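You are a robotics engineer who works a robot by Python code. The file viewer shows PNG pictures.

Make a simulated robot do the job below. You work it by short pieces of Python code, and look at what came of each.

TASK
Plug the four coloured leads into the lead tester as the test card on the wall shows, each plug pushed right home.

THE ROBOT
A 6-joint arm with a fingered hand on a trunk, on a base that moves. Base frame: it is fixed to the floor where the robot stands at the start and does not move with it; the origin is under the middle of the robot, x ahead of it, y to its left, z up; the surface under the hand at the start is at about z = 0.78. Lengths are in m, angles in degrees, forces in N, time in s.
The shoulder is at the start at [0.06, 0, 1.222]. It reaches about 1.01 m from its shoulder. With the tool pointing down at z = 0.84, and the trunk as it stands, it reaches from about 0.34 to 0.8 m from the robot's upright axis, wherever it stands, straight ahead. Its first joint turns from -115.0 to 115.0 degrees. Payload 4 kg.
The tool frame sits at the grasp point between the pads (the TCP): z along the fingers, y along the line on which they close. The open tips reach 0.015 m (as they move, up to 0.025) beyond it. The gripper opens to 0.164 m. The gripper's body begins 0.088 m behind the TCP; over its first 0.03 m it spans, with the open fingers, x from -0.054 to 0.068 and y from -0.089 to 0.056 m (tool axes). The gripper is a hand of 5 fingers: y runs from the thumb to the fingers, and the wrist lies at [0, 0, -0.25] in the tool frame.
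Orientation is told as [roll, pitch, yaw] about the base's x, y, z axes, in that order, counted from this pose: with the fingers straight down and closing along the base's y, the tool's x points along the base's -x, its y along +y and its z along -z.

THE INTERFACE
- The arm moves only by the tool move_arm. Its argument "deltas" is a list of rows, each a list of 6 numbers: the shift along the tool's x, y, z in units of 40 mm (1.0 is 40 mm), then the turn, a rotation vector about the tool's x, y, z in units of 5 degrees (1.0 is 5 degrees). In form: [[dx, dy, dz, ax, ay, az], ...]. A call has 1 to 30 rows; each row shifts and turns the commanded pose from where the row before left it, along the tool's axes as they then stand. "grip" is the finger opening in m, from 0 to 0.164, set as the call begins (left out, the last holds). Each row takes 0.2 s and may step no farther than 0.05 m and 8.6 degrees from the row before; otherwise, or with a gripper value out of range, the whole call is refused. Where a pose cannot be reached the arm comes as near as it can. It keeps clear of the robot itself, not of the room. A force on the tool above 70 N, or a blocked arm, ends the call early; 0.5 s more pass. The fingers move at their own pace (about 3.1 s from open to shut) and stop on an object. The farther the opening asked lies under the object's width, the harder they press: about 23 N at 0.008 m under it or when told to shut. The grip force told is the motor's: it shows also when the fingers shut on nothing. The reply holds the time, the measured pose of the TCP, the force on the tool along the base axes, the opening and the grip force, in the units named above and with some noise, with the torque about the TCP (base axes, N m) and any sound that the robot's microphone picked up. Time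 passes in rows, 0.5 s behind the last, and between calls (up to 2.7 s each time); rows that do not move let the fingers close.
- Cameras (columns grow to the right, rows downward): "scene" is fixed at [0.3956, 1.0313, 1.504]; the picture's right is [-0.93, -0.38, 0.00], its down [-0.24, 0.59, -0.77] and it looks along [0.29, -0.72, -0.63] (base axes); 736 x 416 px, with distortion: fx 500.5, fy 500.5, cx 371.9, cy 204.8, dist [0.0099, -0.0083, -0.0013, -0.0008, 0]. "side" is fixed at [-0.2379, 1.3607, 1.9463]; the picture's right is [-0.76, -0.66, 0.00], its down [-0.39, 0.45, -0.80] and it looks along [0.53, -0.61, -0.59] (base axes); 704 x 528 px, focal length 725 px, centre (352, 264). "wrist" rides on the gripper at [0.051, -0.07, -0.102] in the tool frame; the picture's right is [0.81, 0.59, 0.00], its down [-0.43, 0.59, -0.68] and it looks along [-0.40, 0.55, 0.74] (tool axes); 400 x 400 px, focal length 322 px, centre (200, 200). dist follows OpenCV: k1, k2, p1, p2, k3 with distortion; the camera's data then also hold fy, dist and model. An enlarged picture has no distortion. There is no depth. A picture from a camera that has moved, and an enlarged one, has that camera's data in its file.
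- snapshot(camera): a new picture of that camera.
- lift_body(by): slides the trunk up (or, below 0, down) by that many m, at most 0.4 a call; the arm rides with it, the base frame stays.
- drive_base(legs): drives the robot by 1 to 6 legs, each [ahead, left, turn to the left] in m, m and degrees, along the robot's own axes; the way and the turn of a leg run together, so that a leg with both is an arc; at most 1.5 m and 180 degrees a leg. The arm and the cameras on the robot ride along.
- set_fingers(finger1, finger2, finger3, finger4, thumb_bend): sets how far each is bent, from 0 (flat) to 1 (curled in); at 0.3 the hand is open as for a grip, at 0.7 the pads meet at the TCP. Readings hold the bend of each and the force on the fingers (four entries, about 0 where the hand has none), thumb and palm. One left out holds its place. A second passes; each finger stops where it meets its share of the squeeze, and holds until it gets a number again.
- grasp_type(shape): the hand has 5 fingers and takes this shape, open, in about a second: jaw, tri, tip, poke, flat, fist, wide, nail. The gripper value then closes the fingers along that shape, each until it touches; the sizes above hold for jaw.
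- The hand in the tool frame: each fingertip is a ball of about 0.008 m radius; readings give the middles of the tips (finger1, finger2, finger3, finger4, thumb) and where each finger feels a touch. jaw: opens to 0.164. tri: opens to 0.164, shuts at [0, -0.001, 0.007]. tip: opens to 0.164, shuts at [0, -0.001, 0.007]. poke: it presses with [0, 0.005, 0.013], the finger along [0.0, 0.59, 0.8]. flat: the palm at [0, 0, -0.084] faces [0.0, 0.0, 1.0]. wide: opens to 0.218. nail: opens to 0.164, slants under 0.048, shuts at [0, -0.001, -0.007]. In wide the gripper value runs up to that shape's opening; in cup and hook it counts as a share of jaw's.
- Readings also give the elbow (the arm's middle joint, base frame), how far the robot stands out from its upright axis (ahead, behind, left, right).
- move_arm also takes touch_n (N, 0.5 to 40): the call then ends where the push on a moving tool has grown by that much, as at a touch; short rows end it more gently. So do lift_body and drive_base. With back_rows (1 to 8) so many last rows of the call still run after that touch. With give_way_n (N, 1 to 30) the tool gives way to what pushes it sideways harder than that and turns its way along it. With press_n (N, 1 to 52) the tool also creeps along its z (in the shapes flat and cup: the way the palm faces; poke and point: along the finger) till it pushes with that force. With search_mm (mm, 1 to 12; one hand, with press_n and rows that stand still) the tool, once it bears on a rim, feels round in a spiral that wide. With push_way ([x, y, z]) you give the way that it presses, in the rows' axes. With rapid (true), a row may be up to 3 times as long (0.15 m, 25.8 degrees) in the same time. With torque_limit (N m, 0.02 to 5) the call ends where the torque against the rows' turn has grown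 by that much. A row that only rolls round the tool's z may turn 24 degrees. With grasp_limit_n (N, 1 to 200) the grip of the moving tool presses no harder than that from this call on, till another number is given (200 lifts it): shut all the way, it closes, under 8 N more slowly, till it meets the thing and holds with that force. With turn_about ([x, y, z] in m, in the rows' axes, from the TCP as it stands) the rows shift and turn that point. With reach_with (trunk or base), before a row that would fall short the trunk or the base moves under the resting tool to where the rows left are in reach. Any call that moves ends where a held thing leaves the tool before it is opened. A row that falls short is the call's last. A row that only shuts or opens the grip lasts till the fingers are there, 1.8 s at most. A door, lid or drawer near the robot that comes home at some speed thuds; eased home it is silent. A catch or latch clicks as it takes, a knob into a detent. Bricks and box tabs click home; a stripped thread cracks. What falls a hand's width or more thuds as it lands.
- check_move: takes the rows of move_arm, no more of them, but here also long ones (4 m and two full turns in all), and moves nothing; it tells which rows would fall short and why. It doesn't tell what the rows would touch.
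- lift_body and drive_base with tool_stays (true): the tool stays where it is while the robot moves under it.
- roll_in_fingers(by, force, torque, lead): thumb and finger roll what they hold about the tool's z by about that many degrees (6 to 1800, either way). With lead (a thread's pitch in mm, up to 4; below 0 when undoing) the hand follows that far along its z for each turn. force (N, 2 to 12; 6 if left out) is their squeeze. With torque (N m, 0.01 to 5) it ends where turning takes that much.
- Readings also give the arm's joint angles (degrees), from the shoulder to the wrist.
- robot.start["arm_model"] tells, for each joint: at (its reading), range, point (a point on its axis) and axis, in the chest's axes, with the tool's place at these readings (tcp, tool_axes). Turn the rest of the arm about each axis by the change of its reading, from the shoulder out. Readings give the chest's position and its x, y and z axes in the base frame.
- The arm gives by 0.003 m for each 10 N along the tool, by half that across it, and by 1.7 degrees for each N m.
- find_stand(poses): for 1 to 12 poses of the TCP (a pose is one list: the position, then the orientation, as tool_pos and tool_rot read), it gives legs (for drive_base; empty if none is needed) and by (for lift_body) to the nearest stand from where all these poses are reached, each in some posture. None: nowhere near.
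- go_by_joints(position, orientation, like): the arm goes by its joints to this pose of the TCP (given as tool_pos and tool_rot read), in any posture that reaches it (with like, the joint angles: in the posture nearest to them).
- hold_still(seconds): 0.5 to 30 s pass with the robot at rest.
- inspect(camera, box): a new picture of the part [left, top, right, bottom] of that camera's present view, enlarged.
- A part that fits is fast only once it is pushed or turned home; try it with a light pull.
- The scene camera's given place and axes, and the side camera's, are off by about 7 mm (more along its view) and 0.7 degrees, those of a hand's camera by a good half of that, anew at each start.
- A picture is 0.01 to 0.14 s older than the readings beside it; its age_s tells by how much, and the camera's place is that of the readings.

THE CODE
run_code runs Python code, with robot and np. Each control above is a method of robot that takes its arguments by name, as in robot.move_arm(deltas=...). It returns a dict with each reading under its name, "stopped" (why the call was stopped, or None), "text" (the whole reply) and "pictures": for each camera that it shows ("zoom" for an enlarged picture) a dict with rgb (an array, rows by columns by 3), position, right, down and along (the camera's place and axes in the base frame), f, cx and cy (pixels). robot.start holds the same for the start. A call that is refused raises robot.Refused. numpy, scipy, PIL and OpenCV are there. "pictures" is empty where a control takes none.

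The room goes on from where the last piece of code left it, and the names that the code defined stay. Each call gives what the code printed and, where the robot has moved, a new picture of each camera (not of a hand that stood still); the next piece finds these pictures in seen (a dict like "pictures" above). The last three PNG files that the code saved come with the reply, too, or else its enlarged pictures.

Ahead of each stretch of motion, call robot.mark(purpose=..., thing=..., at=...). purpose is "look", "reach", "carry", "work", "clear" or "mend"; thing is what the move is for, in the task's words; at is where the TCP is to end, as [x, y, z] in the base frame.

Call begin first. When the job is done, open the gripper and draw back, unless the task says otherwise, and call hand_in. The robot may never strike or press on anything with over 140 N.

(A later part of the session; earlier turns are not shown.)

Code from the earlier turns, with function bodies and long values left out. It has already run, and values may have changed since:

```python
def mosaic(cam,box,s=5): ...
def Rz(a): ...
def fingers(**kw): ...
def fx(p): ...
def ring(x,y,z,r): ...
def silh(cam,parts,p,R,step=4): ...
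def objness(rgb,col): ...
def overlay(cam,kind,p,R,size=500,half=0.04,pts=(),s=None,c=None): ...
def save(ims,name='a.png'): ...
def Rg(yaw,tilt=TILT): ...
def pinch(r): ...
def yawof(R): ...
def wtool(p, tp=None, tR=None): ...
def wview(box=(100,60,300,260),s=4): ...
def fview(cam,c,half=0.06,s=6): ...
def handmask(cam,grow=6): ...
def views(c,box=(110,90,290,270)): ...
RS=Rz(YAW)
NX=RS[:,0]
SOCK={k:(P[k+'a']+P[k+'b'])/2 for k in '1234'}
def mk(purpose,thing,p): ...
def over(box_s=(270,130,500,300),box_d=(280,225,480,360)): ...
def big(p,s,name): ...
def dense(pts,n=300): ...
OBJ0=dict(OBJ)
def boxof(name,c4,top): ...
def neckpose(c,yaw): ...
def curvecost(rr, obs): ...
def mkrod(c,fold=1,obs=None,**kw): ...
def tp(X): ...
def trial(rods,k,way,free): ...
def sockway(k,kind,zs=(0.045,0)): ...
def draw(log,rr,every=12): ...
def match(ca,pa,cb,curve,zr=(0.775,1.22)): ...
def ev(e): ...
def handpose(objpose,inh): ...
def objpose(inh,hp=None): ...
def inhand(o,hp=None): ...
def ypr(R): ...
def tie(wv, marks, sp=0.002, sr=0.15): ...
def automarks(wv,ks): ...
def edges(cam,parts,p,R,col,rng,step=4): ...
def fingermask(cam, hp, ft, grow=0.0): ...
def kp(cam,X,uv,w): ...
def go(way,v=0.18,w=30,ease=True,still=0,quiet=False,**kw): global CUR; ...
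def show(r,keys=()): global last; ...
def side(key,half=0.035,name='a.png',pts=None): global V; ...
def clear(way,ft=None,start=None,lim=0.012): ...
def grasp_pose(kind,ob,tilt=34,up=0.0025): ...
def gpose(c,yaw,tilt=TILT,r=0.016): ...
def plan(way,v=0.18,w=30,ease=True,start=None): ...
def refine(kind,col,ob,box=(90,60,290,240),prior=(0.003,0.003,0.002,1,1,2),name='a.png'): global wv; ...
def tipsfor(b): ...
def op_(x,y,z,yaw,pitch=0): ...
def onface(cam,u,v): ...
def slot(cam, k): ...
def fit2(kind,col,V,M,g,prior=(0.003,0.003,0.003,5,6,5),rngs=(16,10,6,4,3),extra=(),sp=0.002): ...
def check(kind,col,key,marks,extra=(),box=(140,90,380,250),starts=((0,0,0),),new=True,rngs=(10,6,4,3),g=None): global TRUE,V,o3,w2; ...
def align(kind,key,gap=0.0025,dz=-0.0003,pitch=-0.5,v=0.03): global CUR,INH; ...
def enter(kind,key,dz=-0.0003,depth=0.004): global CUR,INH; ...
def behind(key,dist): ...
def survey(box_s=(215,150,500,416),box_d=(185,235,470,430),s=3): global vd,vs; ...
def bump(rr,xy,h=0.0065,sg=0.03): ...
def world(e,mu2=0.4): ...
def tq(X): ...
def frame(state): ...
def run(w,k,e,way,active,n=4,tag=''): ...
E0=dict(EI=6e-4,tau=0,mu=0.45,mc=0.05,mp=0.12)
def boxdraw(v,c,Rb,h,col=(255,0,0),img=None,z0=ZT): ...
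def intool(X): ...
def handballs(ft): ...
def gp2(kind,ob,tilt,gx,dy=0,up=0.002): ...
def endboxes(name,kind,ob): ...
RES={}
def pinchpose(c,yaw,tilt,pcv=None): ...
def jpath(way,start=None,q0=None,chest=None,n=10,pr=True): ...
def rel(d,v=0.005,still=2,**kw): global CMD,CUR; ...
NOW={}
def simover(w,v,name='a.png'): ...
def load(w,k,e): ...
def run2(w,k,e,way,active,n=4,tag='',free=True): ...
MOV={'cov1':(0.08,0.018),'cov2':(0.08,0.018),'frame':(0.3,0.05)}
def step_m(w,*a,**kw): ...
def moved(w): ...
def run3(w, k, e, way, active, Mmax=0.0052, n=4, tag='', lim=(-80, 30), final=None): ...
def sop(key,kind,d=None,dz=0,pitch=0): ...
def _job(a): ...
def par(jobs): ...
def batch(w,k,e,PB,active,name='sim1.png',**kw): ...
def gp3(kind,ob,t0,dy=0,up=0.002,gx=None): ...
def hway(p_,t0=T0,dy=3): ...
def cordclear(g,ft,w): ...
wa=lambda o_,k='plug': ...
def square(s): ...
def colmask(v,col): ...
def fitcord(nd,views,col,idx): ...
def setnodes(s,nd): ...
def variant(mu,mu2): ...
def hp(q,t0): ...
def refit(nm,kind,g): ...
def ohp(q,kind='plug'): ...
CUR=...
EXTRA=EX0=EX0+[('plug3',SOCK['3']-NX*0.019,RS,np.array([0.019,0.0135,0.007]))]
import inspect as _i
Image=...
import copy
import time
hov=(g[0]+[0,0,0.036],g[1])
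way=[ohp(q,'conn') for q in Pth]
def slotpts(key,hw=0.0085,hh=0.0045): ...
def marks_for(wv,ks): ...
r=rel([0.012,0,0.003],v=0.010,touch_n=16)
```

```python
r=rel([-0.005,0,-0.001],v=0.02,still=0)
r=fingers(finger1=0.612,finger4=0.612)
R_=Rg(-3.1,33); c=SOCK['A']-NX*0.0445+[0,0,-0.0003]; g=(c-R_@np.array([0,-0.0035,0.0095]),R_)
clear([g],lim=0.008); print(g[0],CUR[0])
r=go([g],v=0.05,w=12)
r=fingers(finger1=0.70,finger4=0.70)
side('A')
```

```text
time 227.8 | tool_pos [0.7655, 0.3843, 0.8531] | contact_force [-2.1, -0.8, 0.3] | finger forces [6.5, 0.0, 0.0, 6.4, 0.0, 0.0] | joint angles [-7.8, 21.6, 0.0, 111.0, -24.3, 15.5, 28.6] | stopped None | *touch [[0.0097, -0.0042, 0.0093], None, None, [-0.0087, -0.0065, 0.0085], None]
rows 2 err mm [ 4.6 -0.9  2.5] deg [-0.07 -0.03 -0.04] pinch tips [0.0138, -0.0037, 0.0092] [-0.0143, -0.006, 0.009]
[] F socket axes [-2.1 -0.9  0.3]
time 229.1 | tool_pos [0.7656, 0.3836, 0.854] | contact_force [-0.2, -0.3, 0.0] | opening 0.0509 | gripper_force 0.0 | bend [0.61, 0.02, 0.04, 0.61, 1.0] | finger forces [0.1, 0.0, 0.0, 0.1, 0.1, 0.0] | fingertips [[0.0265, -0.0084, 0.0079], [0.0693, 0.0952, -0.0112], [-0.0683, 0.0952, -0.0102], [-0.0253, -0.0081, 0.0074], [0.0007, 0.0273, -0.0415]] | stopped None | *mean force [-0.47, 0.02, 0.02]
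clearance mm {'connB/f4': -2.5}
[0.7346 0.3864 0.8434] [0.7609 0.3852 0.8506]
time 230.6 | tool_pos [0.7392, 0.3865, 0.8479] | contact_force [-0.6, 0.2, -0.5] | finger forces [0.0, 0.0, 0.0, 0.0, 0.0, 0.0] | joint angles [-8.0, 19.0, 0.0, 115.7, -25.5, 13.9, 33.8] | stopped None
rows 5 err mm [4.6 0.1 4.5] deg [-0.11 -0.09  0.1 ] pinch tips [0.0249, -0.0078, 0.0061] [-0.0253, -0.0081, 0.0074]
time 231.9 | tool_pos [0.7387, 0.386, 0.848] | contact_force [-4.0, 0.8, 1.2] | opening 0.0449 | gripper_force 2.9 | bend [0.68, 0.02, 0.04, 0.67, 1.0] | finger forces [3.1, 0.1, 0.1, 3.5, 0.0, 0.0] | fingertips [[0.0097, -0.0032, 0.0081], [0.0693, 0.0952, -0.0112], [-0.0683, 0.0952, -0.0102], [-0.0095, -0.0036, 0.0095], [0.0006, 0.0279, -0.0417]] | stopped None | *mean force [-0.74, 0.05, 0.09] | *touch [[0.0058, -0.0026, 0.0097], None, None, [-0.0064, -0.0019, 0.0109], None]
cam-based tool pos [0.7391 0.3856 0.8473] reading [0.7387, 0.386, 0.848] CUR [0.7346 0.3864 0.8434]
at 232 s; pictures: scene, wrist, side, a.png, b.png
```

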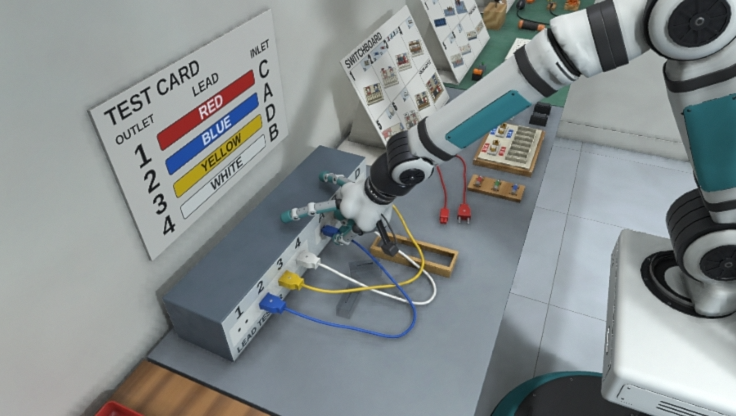

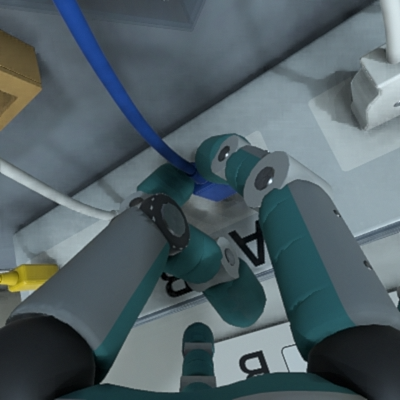

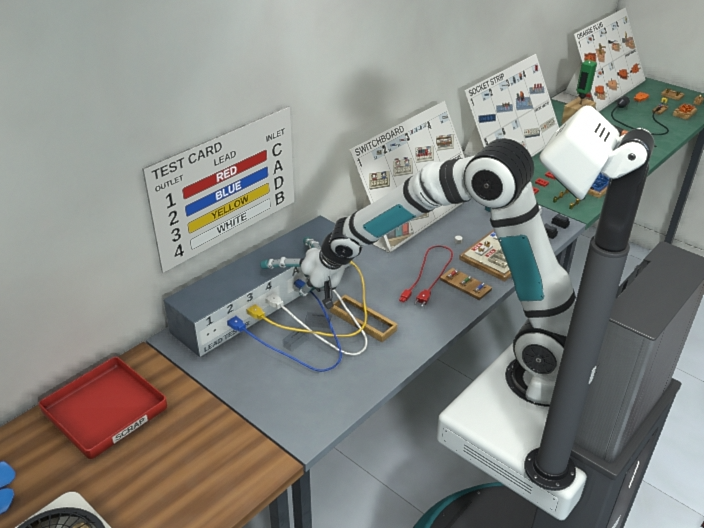

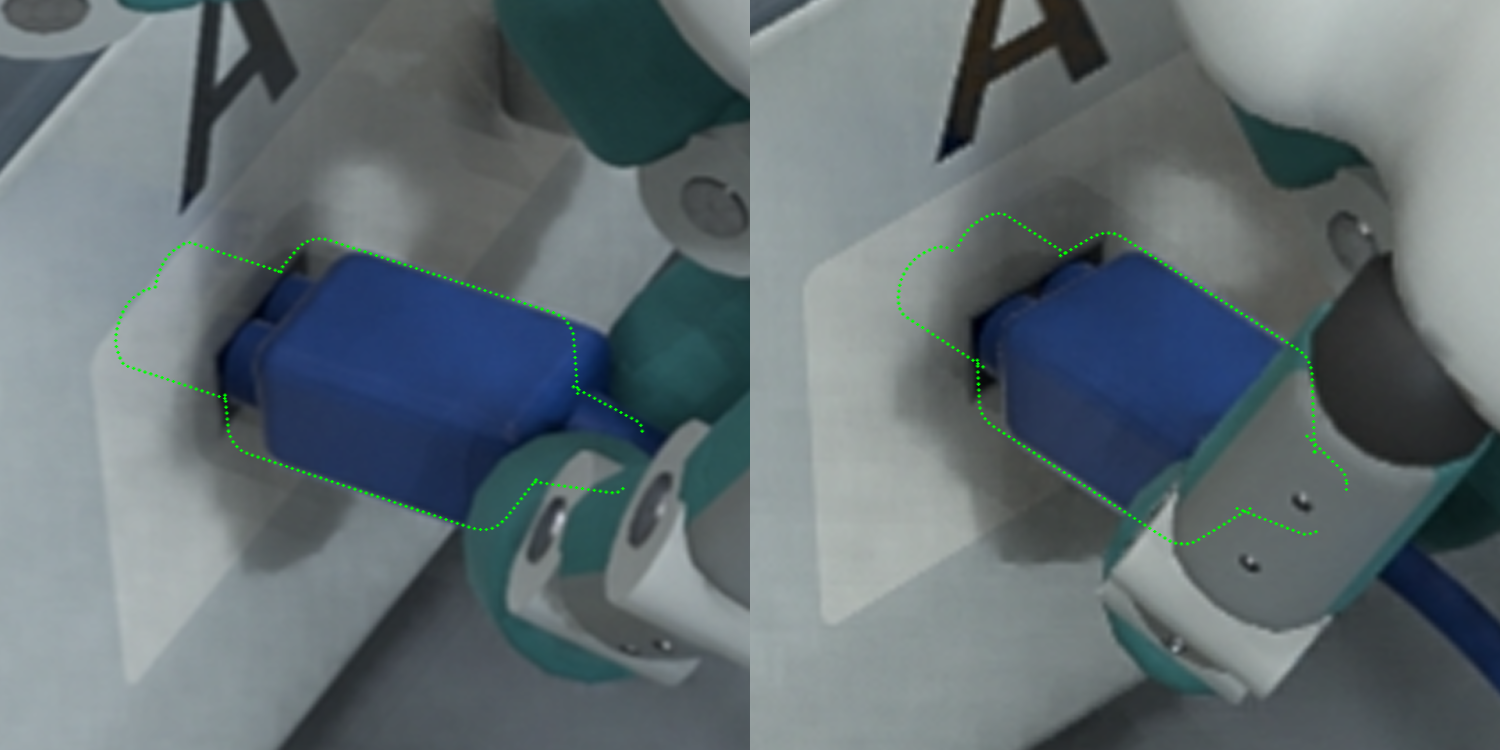

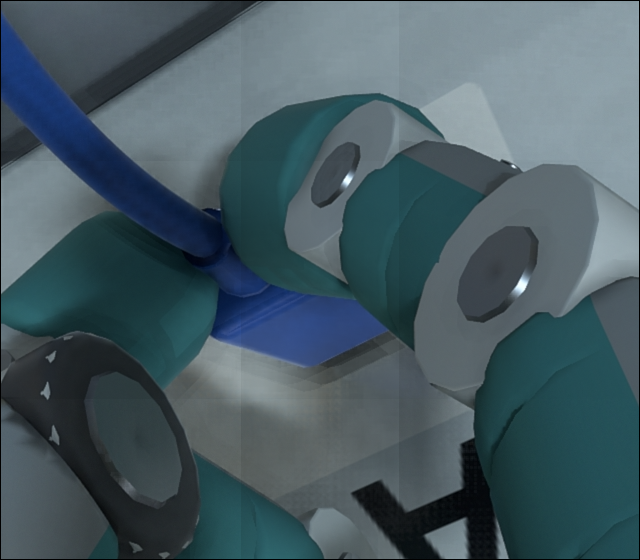

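```python
CUR[0]=np.array([0.7385,0.386,0.8455]); CMD=[CUR[0].copy(),CUR[1]]
mk('work','push blue connector home in inlet A',CUR[0]+NX*0.013)
r=rel([0.0135,0,0.0028],v=0.011,touch_n=24)
side('A')
```

```text
time 234.2 | tool_pos [0.7458, 0.3865, 0.8484] | contact_force [-14.9, 1.3, -0.5] | finger forces [11.4, 0.0, 0.1, 10.4, 0.0, 0.0] | joint angles [-7.9, 20.1, 0.0, 113.8, -22.7, 15.3, 31.0] | stopped None | *mean force [-13.03, 0.57, 0.25] | *touch [[0.0081, -0.0022, 0.0126], None, None, [-0.0088, -0.0024, 0.0125], None] | *heard snap
rows 9 err mm [-6.2  1.2  0.1] deg [-0.27  0.62  0.1 ] pinch tips [0.0088, -0.0057, 0.0082] [-0.0099, -0.005, 0.0082]
['heard: snap'] F socket axes [-13.   -0.1   0.2]
cam-based tool pos [0.7462 0.3856 0.8488] reading [0.7458, 0.3865, 0.8484] CUR [0.752  0.3853 0.8483]
at 234 s; pictures: scene, wrist, side, a.png, b.png
```

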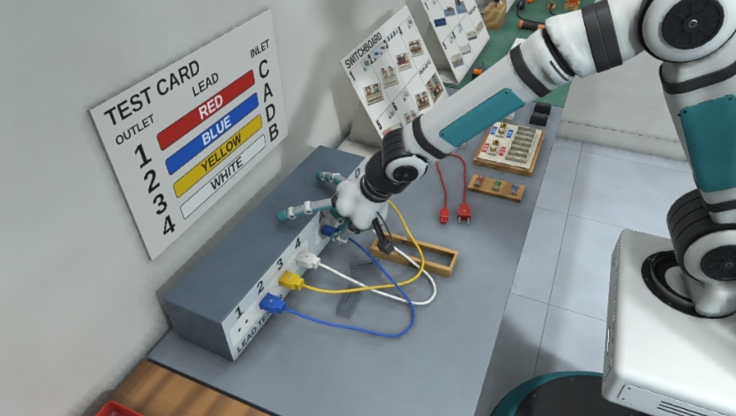

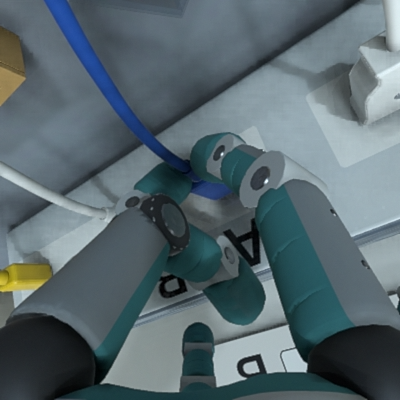

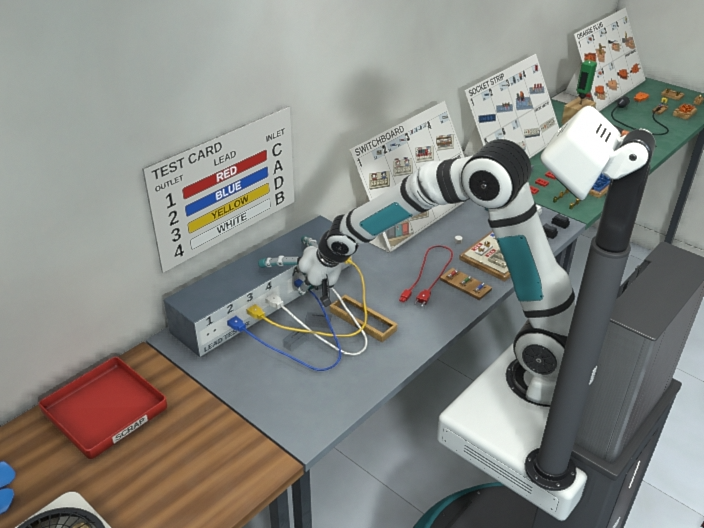

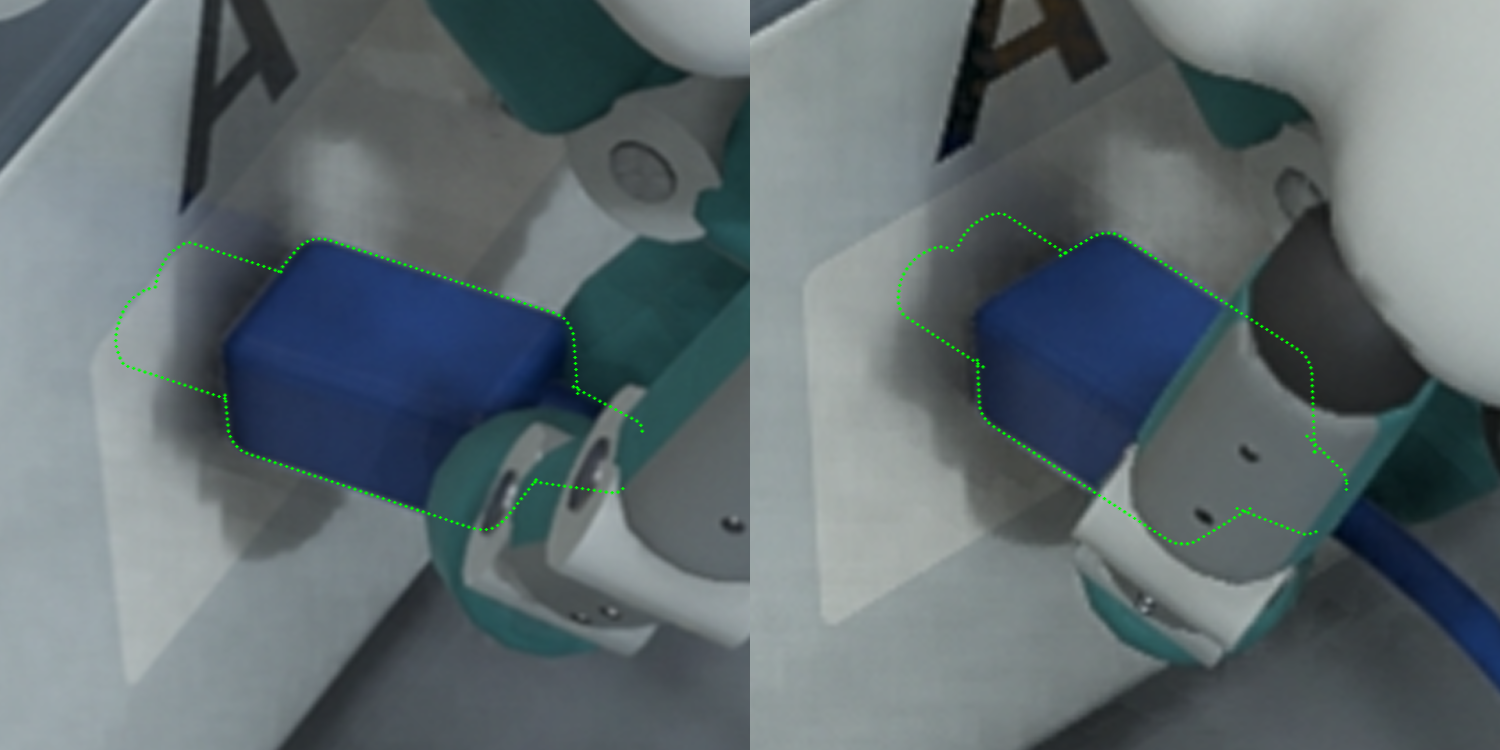

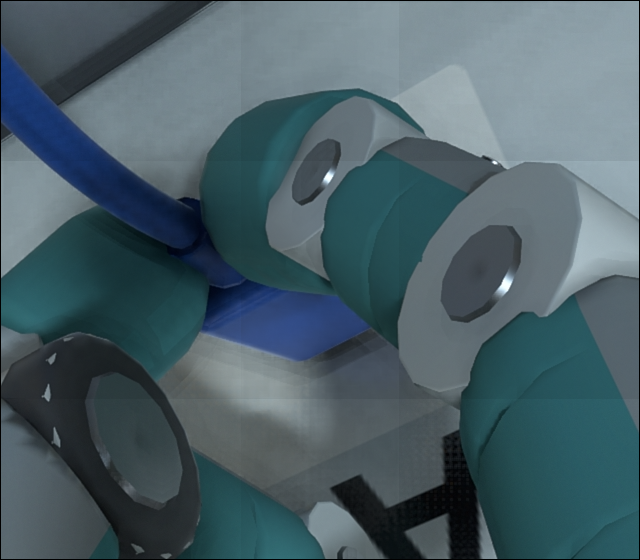

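```python
r=rel([-0.0125,0,-0.0025],v=0.02,still=1)
mk('clear','blue lead connector',CUR[0])
r=fingers(finger1=0.616,finger4=0.616)
side('A')
EXTRA+= [b for b in endboxes('connA','conn',(SOCK['A'],RS))[:1]]
print([(n,np.round(c,3),np.round(h,4)) for n,c,R,h in EXTRA])
```

```text
time 235.7 | tool_pos [0.74, 0.3855, 0.8476] | contact_force [2.4, -1.4, 1.0] | finger forces [0.6, 0.1, 0.0, 1.8, 0.0, 0.0] | joint angles [-8.0, 19.0, 0.0, 115.7, -25.6, 13.9, 33.9] | stopped None | *touch [[0.0042, -0.0052, 0.0114], None, None, [-0.0016, -0.0052, 0.0104], None]
rows 5 err mm [ 0.5 -0.4  1.8] deg [-0.01 -0.2   0.2 ] pinch tips [0.0087, -0.0081, 0.0073] [-0.0067, -0.0063, 0.0069]
[] F socket axes [ 2.5 -1.3  1. ]
time 237.0 | tool_pos [0.7404, 0.3853, 0.8472] | contact_force [-0.8, 0.2, 0.4] | opening 0.05 | gripper_force 0.1 | bend [0.61, 0.02, 0.04, 0.61, 1.0] | finger forces [0.1, 0.1, 0.1, 0.0, 0.0, 0.0] | fingertips [[0.0247, -0.0073, 0.0059], [0.0693, 0.0952, -0.0112], [-0.0683, 0.0952, -0.0102], [-0.0259, -0.0078, 0.0064], [0.0004, 0.0274, -0.0412]] | stopped None | *mean force [0.39, -0.16, 0.25]
cam-based tool pos [0.7382 0.3852 0.8465] reading [0.7404, 0.3853, 0.8472] CUR [0.7395 0.3859 0.8458]
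[('plug4', array([0.767, 0.471, 0.834]), array([0.019 , 0.0135, 0.007 ])), ('connB', array([0.759, 0.333, 0.834]), array([0.019 , 0.009 , 0.0074])), ('connD', array([0.754, 0.229, 0.834]), array([0.019 , 0.009 , 0.0074])), ('plug2', array([0.773, 0.587, 0.834]), array([0.019 , 0.0135, 0.007 ])), ('plug3', array([0.77 , 0.529, 0.834]), array([0.019 , 0.0135, 0.007 ])), ('connA', array([0.767, 0.385, 0.834]), array([0.0148, 0.0092, 0.0074]))]
at 237 s; pictures: scene, wrist, side, a.png, b.png
```

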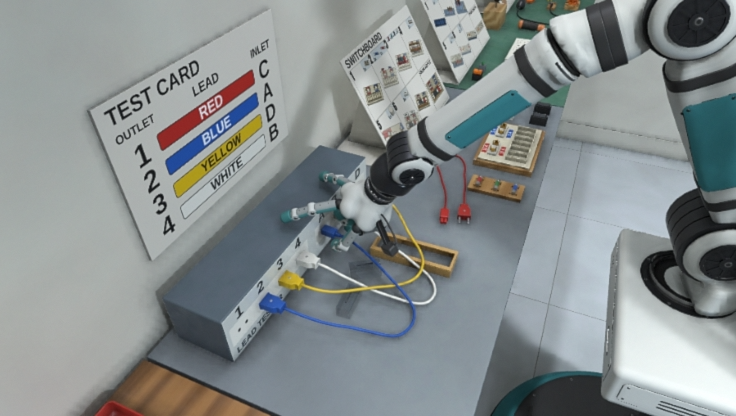

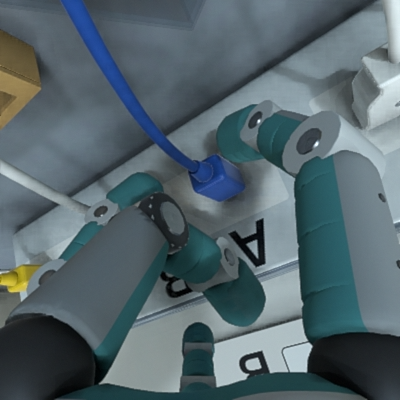

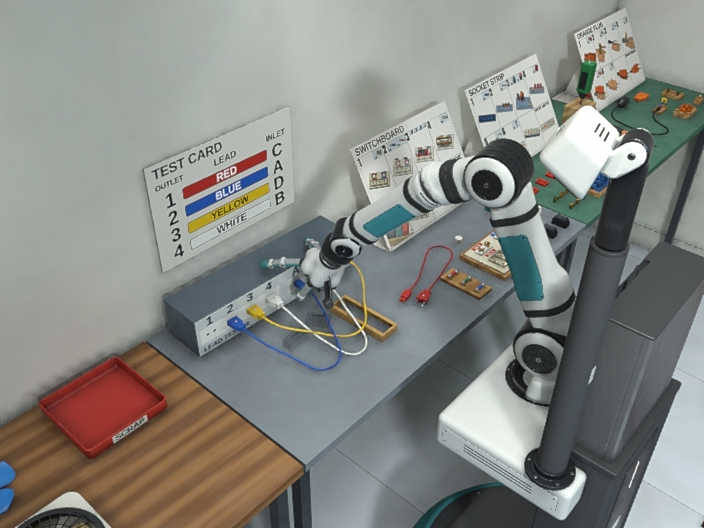

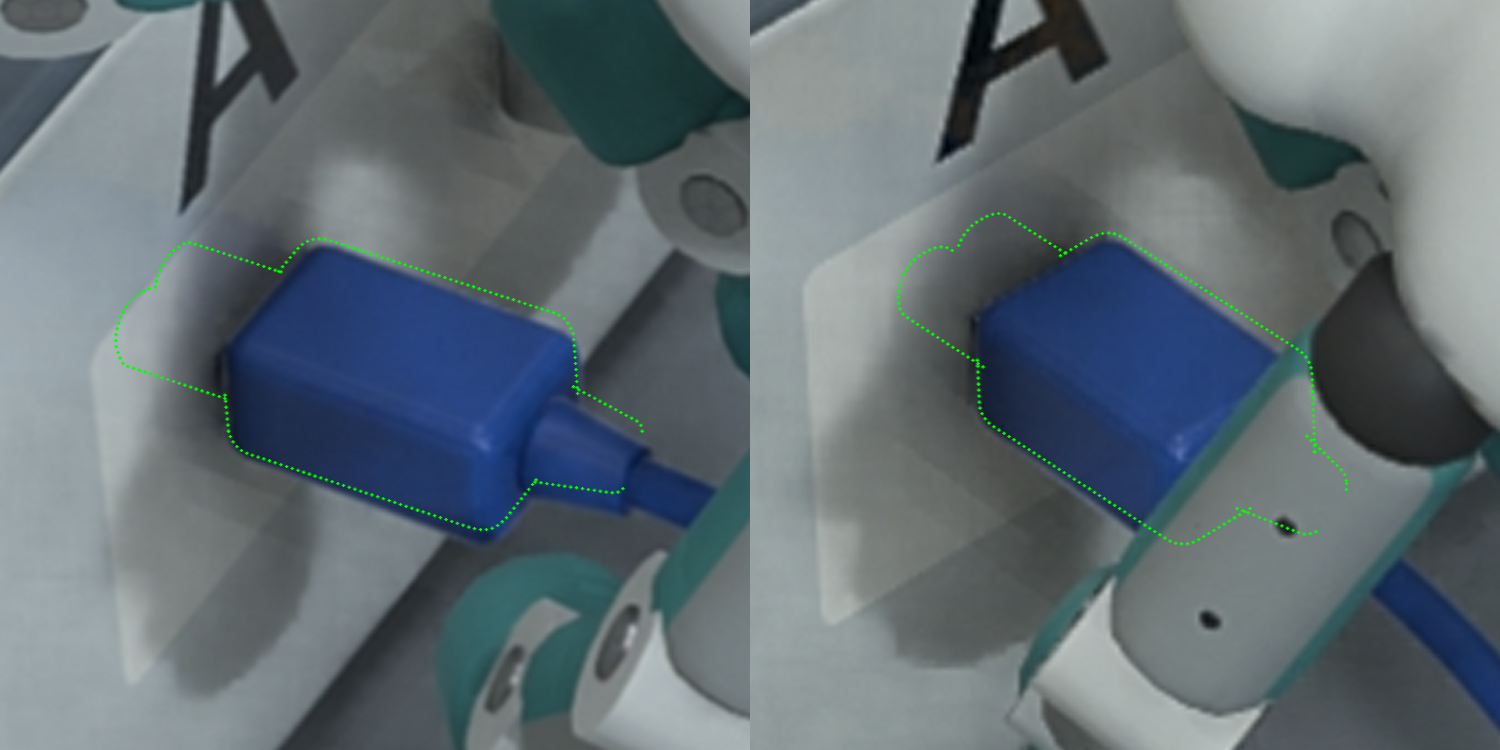

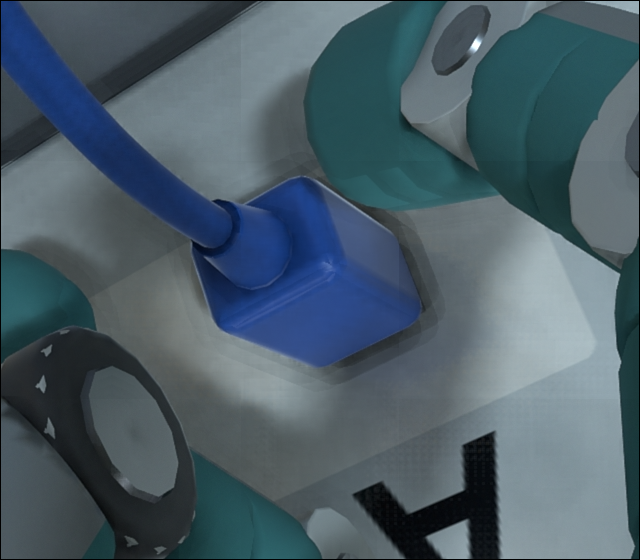

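```python
im1=refit('Rp','plug',NOW['Rp']); im2=refit('Rc','conn',NOW['Rc'])
Image.fromarray(np.concatenate([im1,im2],1)).save('c.png')
vs=fx(mosaic('scene',[380,110,560,260],4)); vd=fx(mosaic('side',[370,205,520,330],5))
wB=copy.deepcopy(RES['a']); 
wB.move('B','conn',[(SOCK['A'],RS)],active=['B','W','Y']); wB.settle(20,active=['B','W','Y'])
rR=mkrod('R',**E0); rR.obs=wB.r['B'].obs
print([(o_[0],np.round(o_[1],3),np.round(o_[3],3)) for o_ in rR.obs])
wR=copy.deepcopy(wB); wR.r['R']=rR
print(np.round(rR.nodes(),3).tolist()); print(OBJ0['Rp'][0],ypr(OBJ0['Rp'][1]),OBJ0['Rc'][0],ypr(OBJ0['Rc'][1]))
simover(wR,vd,'b.png'); simover(wR,vs,'a.png')
```

```text
plug R p [0.5382 0.1886 0.7858] ypr [103.21   0.64   0.  ] n [109, 95] med 0.32
plug R p [0.5382 0.1886 0.7858] ypr [103.21   0.63  -0.  ] n [109, 95] med 0.31
conn R p [0.5776 0.2107 0.7861] ypr [101.78  -0.01   1.07] n [70, 66] med 0.14
conn R p [0.5776 0.2107 0.7861] ypr [101.78  -0.01   1.05] n [70, 66] med 0.13
[('tester', array([0.84 , 0.431, 0.714]), array([0.055, 0.248, 0.1  ])), ('frame', array([0.603, 0.342, 0.749]), array([0.083, 0.028, 0.05 ])), ('cov1', array([0.669, 0.499, 0.751]), array([0.013, 0.03 , 0.05 ])), ('cov2', array([0.677, 0.415, 0.751]), array([0.03 , 0.013, 0.05 ])), ('fuses', array([0.495, 0.05 , 0.745]), array([0.063, 0.032, 0.05 ]))]
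[[0.538, 0.189, 0.787], [0.547, 0.152, 0.786], [0.551, 0.131, 0.785], [0.557, 0.111, 0.784], [0.561, 0.09, 0.783], [0.566, 0.07, 0.783], [0.572, 0.05, 0.782], [0.578, 0.029, 0.782], [0.584, 0.009, 0.782], [0.59, -0.011, 0.782], [0.6, -0.03, 0.782], [0.617, -0.042, 0.782], [0.638, -0.043, 0.782], [0.656, -0.031, 0.782], [0.662, -0.011, 0.782], [0.658, 0.01, 0.782], [0.651, 0.03, 0.782], [0.644, 0.05, 0.782], [0.635, 0.069, 0.782], [0.627, 0.089, 0.782], [0.619, 0.109, 0.783], [0.612, 0.128, 0.784], [0.605, 0.148, 0.785], [0.599, 0.169, 0.786], [0.588, 0.205, 0.787]]
[0.5379 0.1891 0.7866] [103.1   0.    0. ] [0.5877 0.2055 0.7866] [107.8   0.2   0. ]
at 237 s; pictures: c.png, b.png, a.png
```

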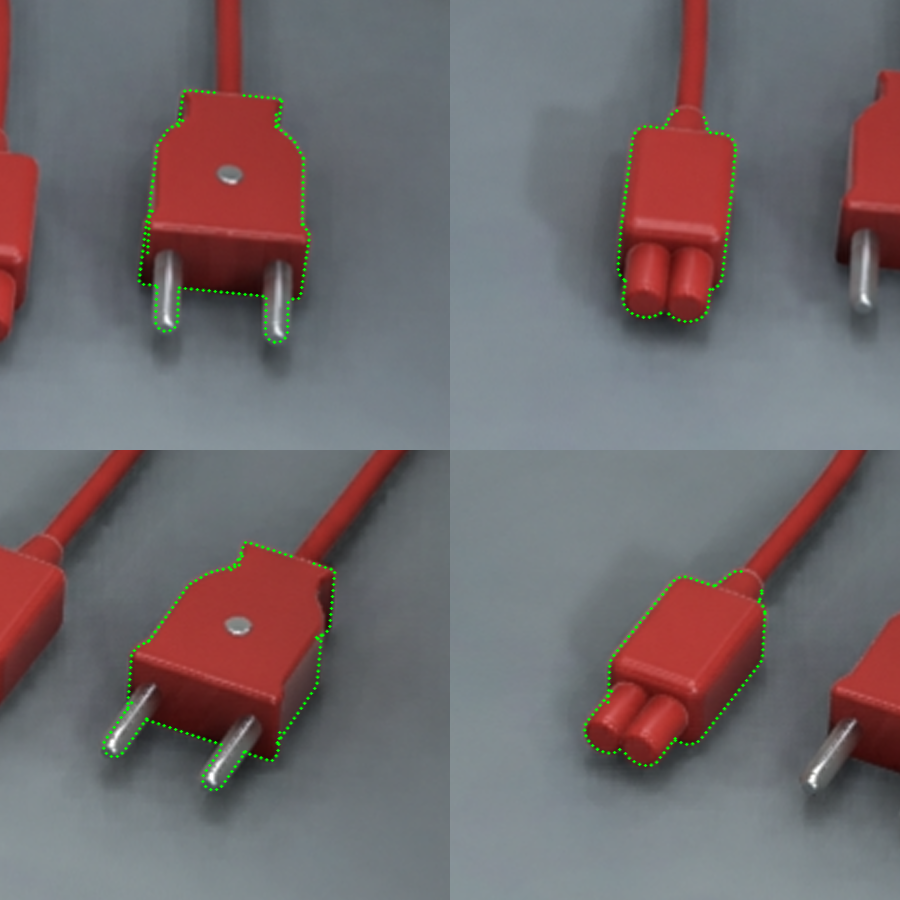

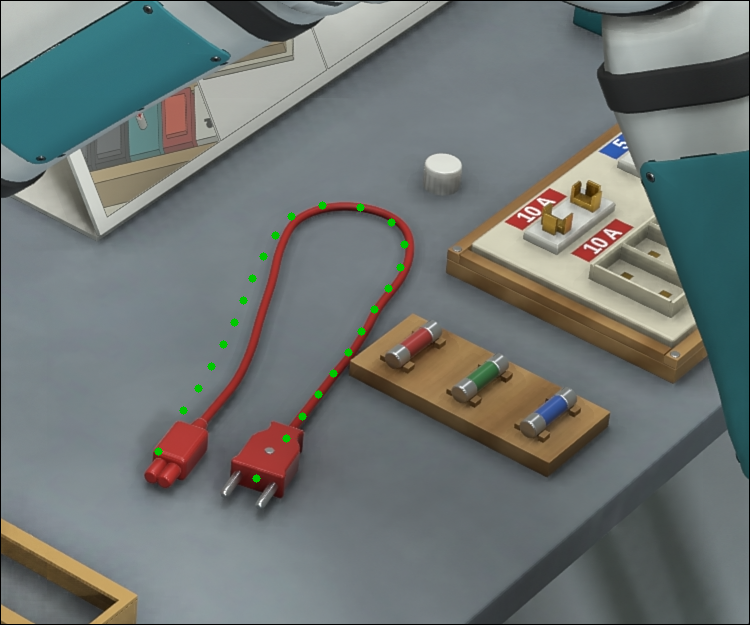

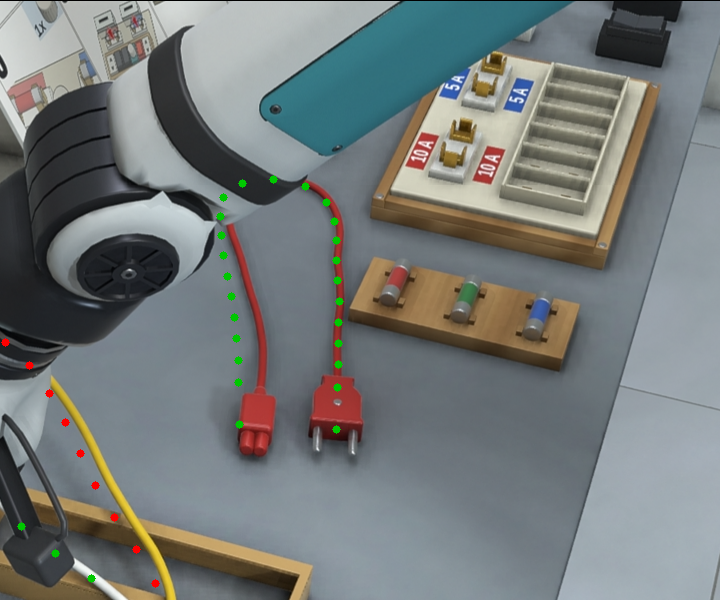

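```python
nd=rR.nodes().copy(); oc=NOW['Rc']; opl=NOW['Rp']
endn=np.array([oc[0]-oc[1][:,0]*rR.L[-1],oc[0]]); N_=len(nd); sh=endn[0]-nd[-2]
for i in range(N_-2): nd[i]+=sh*np.clip((i-12)/6,0,1)*[1,1,0]
nd[-2:]=endn; nd[-2:,2]=0.7868
vs2=dict(vs)
nd2=fitcord(nd,[vd],'R',list(range(2,N_-2)))
nd2[:,2]=rR.nodes()[:,2]
setnodes(rR,nd2); rR.hold={'conn':(np.r_[oc[0][:2],0.7868],Rz(101.8)),'plug':(np.r_[opl[0][:2],0.7866],Rz(103.2))}
wR.settle(30,active=['R']); rR.hold={}; wR.settle(30,active=['R'])
print(rR.end('conn')[0],ypr(rR.end('conn')[1]),rR.end('plug')[0],ypr(rR.end('plug')[1]))
simover(wR,vd,'b.png'); WR0=copy.deepcopy(wR)
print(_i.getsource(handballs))
EXs=list(EXTRA)
obc=op_(0.5776,0.2107,0.7865,101.8); obp=op_(0.5382,0.1886,0.7865,103.2)
EXTRA=EXs+endboxes('rp','plug',obp)+endboxes('rc','conn',obc)
for t0 in (35,):
  for b1 in (0.616,0.63,0.64):
    g=gp3('conn',obc,t0); print(t0,b1); clear([g],ft=tipsfor([b1,0,0,0.616,1]),start=(g[0]+[0,0,0.03],g[1]),lim=0.006)
g=gp3('conn',obc,35); hov=(g[0]+[0,0,0.036],g[1])
way=[(CUR[0]+[-0.005,0,0.04],CUR[1]),pinchpose((0.70,0.33,0.93),20,22),pinchpose((0.62,0.24,0.89),70,28),hov]
Q=jpath(way,n=14)
```

```text
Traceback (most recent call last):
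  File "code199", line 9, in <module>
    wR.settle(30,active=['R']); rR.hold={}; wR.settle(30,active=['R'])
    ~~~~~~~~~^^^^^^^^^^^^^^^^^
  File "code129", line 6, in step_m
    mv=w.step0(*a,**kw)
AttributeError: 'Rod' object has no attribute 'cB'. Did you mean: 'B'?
at 237 s; pictures: none, as the robot has not moved
```

```python
type(wR).__init__.__globals__['capsules'](rR)
wR.settle(30,active=['R']); rR.hold={}; wR.settle(30,active=['R'])
print(rR.end('conn')[0],ypr(rR.end('conn')[1]),rR.end('plug')[0],ypr(rR.end('plug')[1]))
simover(wR,vd,'b.png'); WR0=copy.deepcopy(wR)
EXs=list(EXTRA)
obc=op_(0.5776,0.2107,0.7865,101.8); obp=op_(0.5382,0.1886,0.7865,103.2)
EXTRA=EXs+endboxes('rp','plug',obp)+endboxes('rc','conn',obc)
for t0 in (35,):
  for b1 in (0.616,0.63,0.64):
    g=gp3('conn',obc,t0); print(t0,b1); clear([g],ft=tipsfor([b1,0,0,0.616,1]),start=(g[0]+[0,0,0.03],g[1]),lim=0.006)
g=gp3('conn',obc,35); hov=(g[0]+[0,0,0.036],g[1])
way=[(CUR[0]+[-0.005,0,0.04],CUR[1]),pinchpose((0.70,0.33,0.93),20,22),pinchpose((0.62,0.24,0.89),70,28),hov]
Q=jpath(way,n=14)
```

```text
[0.5757 0.2094 0.7871] [106.7  -2.2  -0.3] [0.5386 0.1889 0.7865] [102.1  -1.2  -0.1]
35 0.616
clearance mm {'rp/f1': -9.1, 'rpn/f1': -2.3, 'table/f1': 1.5, 'table/f4': 1.5, 'rppins/f1': 4.5}
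35 0.63
clearance mm {'rp/f1': -7.6, 'rc/f1': 4.1, 'rpn/f1': -1.5, 'table/f1': 2.0, 'table/f4': 1.5, 'rppins/f1': 5.7}
35 0.64
clearance mm {'rp/f1': -6.6, 'rc/f1': 2.1, 'rpn/f1': -0.9, 'table/f4': 1.5, 'table/f1': 2.3}
[ -8  19 116 -25  15  33] 
[ -7  14 115 -14  20  20] 
[ -3  11 113   2  28  -5] 
[  1  10 110  10  37 -24] 
[  5  10 109  16  42 -39] 
[ 10   9 111  23  45 -56] 
[ 14  10 112  28  48 -71] 
[ 17  10 112  30  52 -84] 
[ 20  12 112  32  56 -97] 
[  23   14  111   32   60 -108] 
[  26   17  109   32   64 -118] 
[  28   22  106   31   69 -128] 
[  30   26  103   28   73 -137] 
[  31   31  100   26   76 -145]
at 237 s; pictures: b.png
```

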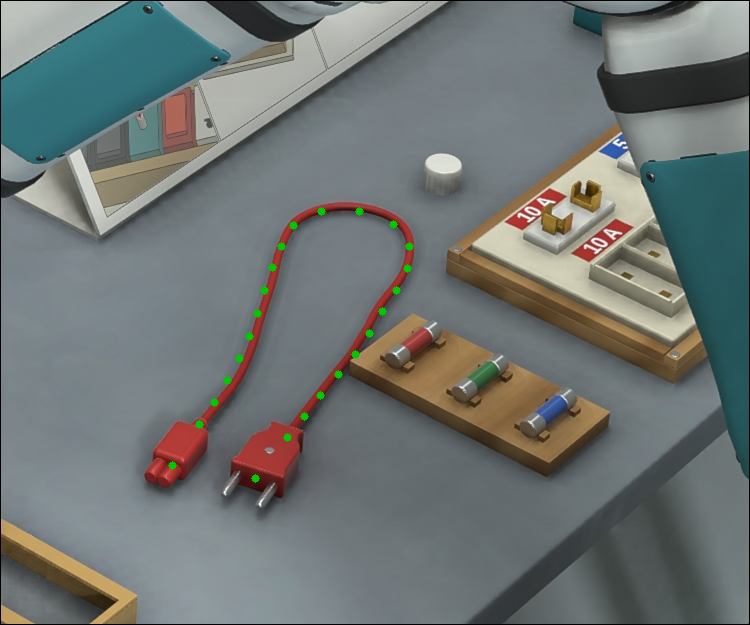

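```python
MOV['fuses']=(0.5,0.04)
for t0 in (35,):
  for b4 in (0.616,0.63):
    g=gp3('plug',obp,t0,gx=-0.034); print(t0,b4); clear([g],ft=tipsfor([0.616,0,0,b4,1]),start=(g[0]+[0,0,0.03],g[1]),lim=0.008); print(cordclear(g,tipsfor([0.616,0,0,b4,1]),WR0))
E1=sop('1','plug'); print(np.round(E1,3))
PB={'a':[(0.546,0.16,0.805,103,-3),(0.56,0.23,0.85,95,-12),(0.59,0.34,0.875,85,-18),(0.62,0.46,0.875,65,-15),(0.66,0.58,0.865,35,-10),(0.71,0.64,0.845,5,-4),E1],
    'b':[(0.546,0.16,0.805,103,-3),(0.58,0.22,0.85,85,-12),(0.64,0.33,0.885,70,-18),(0.67,0.46,0.885,60,-15),(0.69,0.58,0.87,35,-10),(0.715,0.64,0.845,5,-4),E1],
    'c':[(0.546,0.16,0.805,103,-3),(0.54,0.25,0.84,100,-10),(0.53,0.36,0.86,90,-14),(0.55,0.48,0.86,70,-12),(0.62,0.60,0.855,35,-10),(0.70,0.645,0.84,5,-4),E1]}
t=time.time()
batch(WR0,'R','plug',PB,['R','B','W','Y'],n=6,final=[(SOCK['1'],RS)])
for k in PB:
    e=RES[k].r['R'].end('conn'); print(k,np.round(e[0],3),ypr(e[1]))
print(time.time()-t)
```

```text
35 0.616
clearance mm {'rp/f1': 6.5, 'rp/f4': 6.5, 'rpn/f1': 7.2, 'rpn/f4': 7.2, 'table/f1': 1.4, 'table/f4': 1.4, 'rcsr/f4': 6.4}
{'R/f4': 1.3}
35 0.63
clearance mm {'rp/f4': 4.0, 'rpn/f4': 4.5, 'rp/f1': 6.5, 'rpn/f1': 7.2, 'table/f1': 1.4, 'table/f4': 1.9, 'rcsr/f4': 7.3}
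{'R/f4': 3.0}
[ 0.736  0.647  0.834 -3.121  0.   ]
a 34s moved {'frame': (np.float64(1.1), 0.1), 'cov1': (np.float64(1.0), -5.2)} end load [-0.3 -2.6  1.8]
    slip[max torque]: 0[ 0 -1 -1] 0[ 0 -1 -1] 0[ 0 -1 -1] 0[ 1 -3 10] 0[ 3  1 17] 0[ 2 -3  6] 0[ 0 -3  3]
    R conn [0.514 0.377 0.787] [-103.3   -2.4    0.9] min x 0.432
b 33s moved {'frame': (np.float64(3.0), 1.8), 'cov1': (np.float64(1.0), -5.2)} end load [-0.4 -2.6  4.1]
    slip[max torque]: 0[ 0 -1 -1] 0[ 0 -1  1] 0[ 0 -2  5] 0[ 1 -3  8] 0[ 1  1 18] 0[ 2 -3 10] 0[ 0 -3  6]
    R conn [0.501 0.34  0.787] [-109.1   -2.4    2. ] min x 0.468
c 32s moved {'frame': (np.float64(32.2), -46.7), 'cov1': (np.float64(1.0), -5.2)} end load [-0.6 -2.1 13.9]
    slip[max torque]: 0[ 0 -1 -1] 0[ 0 -1 -1] 0[ 0 -1 -4] 0[ 0 -2 -6] 0[-1 -2  6] 0[-1 -3 14] 0[-1 -3 16]
    R conn [0.56  0.249 0.787] [-82.7  -2.2   2.1] min x 0.420
a [0.514 0.377 0.787] [-103.3   -2.4    0.9]
b [0.501 0.34  0.787] [-109.1   -2.4    2. ]
c [0.56  0.249 0.787] [-82.7  -2.2   2.1]
99.41073036193848
at 237 s; pictures: none, as the robot has not moved
```

View /workdir/runs/start0/sim1.png

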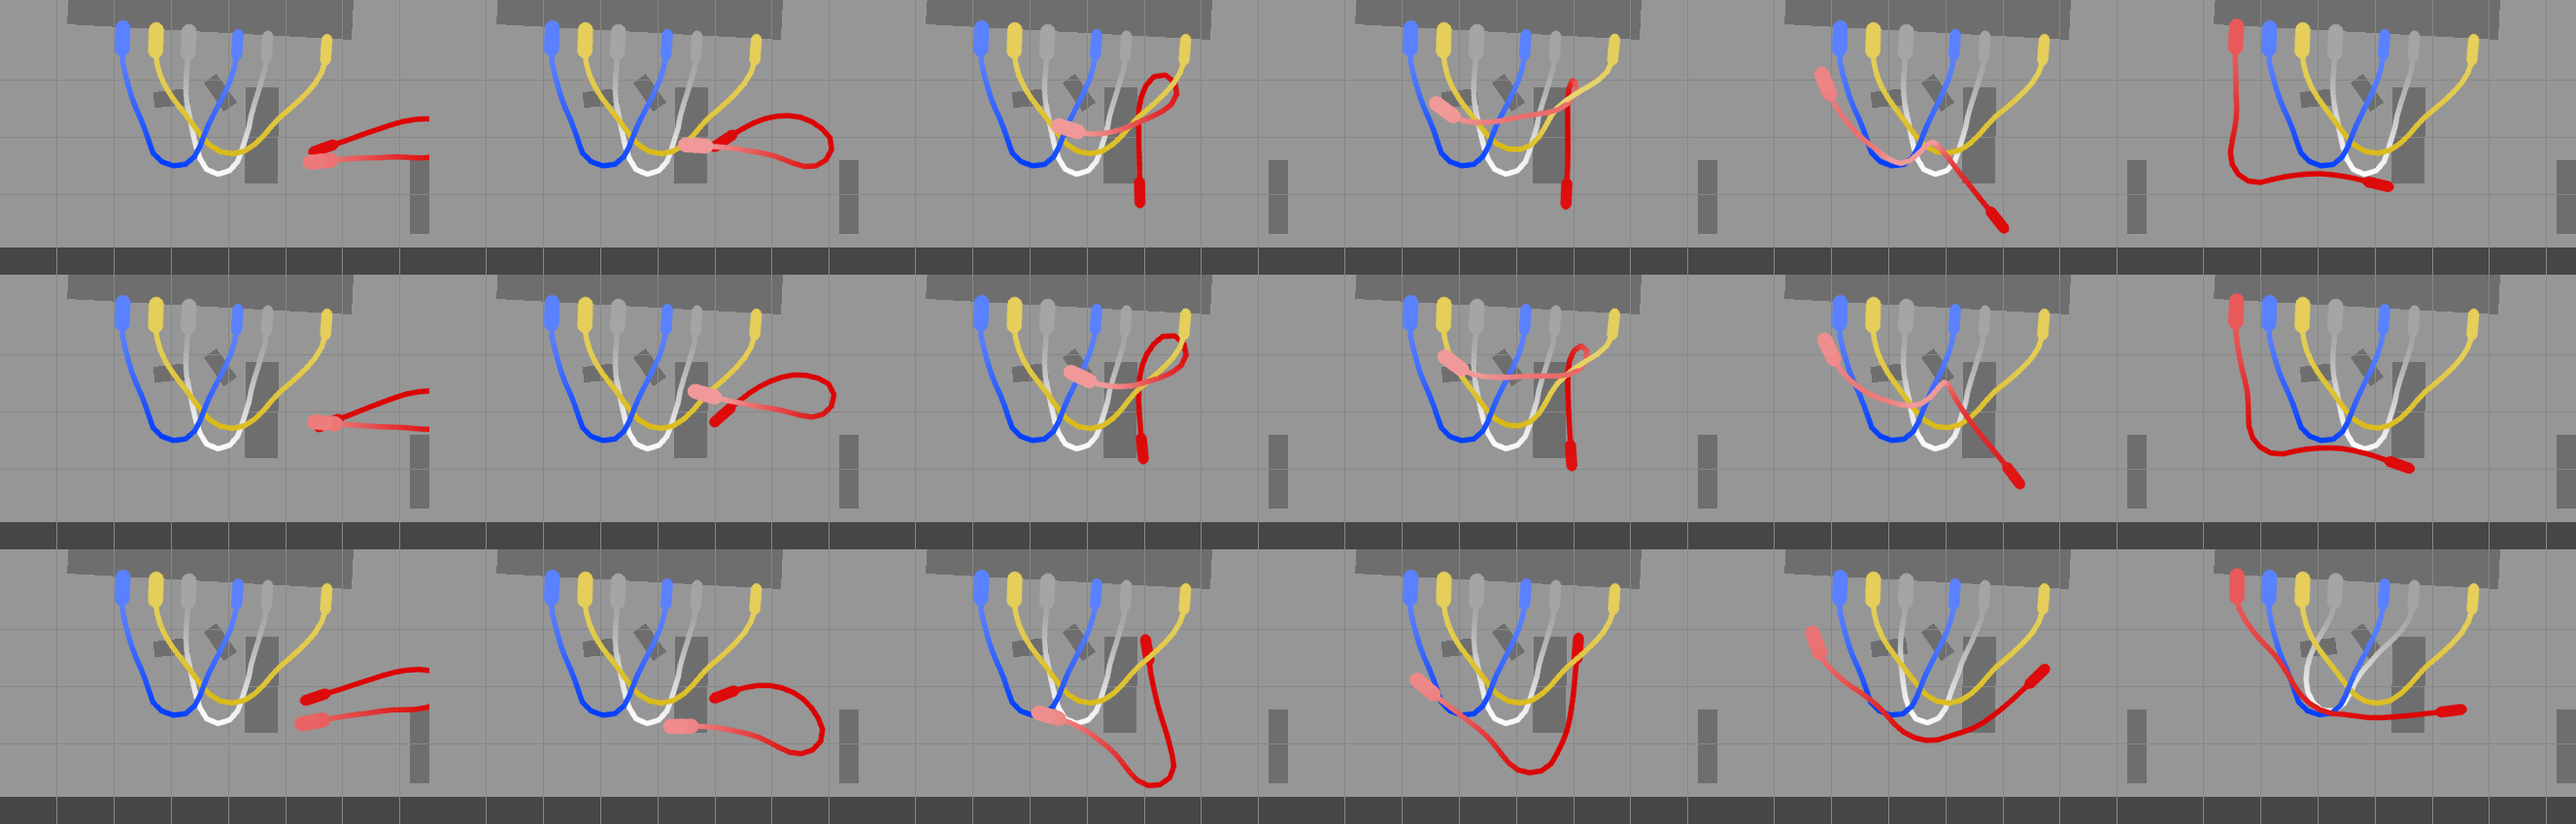

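```python
EC=sop('C','conn',d=0.024,dz=0.001); print(np.round(EC,3))
PB={'a':[(0.582,0.19,0.803,101,-2),(0.61,0.205,0.835,75,-8),(0.655,0.245,0.858,40,-10),(0.70,0.278,0.852,10,-5),EC],
    'b':[(0.582,0.19,0.803,101,-2),(0.62,0.22,0.84,85,-8),(0.675,0.265,0.862,55,-10),(0.715,0.283,0.852,20,-5),EC],
    'c':[(0.582,0.19,0.803,101,-2),(0.62,0.19,0.835,60,-8),(0.665,0.235,0.86,20,-10),(0.70,0.275,0.852,0,-5),EC]}
t=time.time()
batch(WR0,'R','conn',PB,['R','Y'],n=6,final=[(SOCK['C'],RS)])
for k in PB:
    e=RES[k].r['R'].end('plug'); print(k,np.round(e[0],3),ypr(e[1]))
print(time.time()-t)
```

```text
[ 0.731  0.282  0.835 -3.121  0.   ]
a 6s moved {'cov1': (np.float64(1.0), -5.2)} end load [ 0.5 -0.8 11. ]
    slip[max torque]: 0[ 0 -2  2] 0[ 0 -3  6] 0[ 1 -5 10] -2[ 1 -5 12] -3[ 1 -5 13]
    R plug [0.474 0.25  0.786] [129.3  -1.   -0.9] min x 0.475
b 7s moved {'cov1': (np.float64(1.0), -5.2)} end load [ 0.6 -0.5 12.1]
    slip[max torque]: 0[ 0 -2  2] 0[ 0 -3  3] 0[ 1 -4  8] -2[ 1 -5 12] -3[ 1 -5 15]
    R plug [0.49  0.217 0.786] [135.7  -1.   -1. ] min x 0.491
c 6s moved {'cov1': (np.float64(1.0), -5.2)} end load [ 0.5 -0.9 10.6]
    slip[max torque]: 0[ 0 -2  2] 0[ 0 -3  8] -1[ 1 -5 13] -5[ 1 -5 13] -5[ 1 -5 13]
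    R plug [0.469 0.261 0.786] [127.6  -1.   -0.9] min x 0.470
a [0.474 0.25  0.786] [129.3  -1.   -0.9]
b [0.49  0.217 0.786] [135.7  -1.   -1. ]
c [0.469 0.261 0.786] [127.6  -1.   -0.9]
19.485193967819214
at 237 s; pictures: none, as the robot has not moved
```

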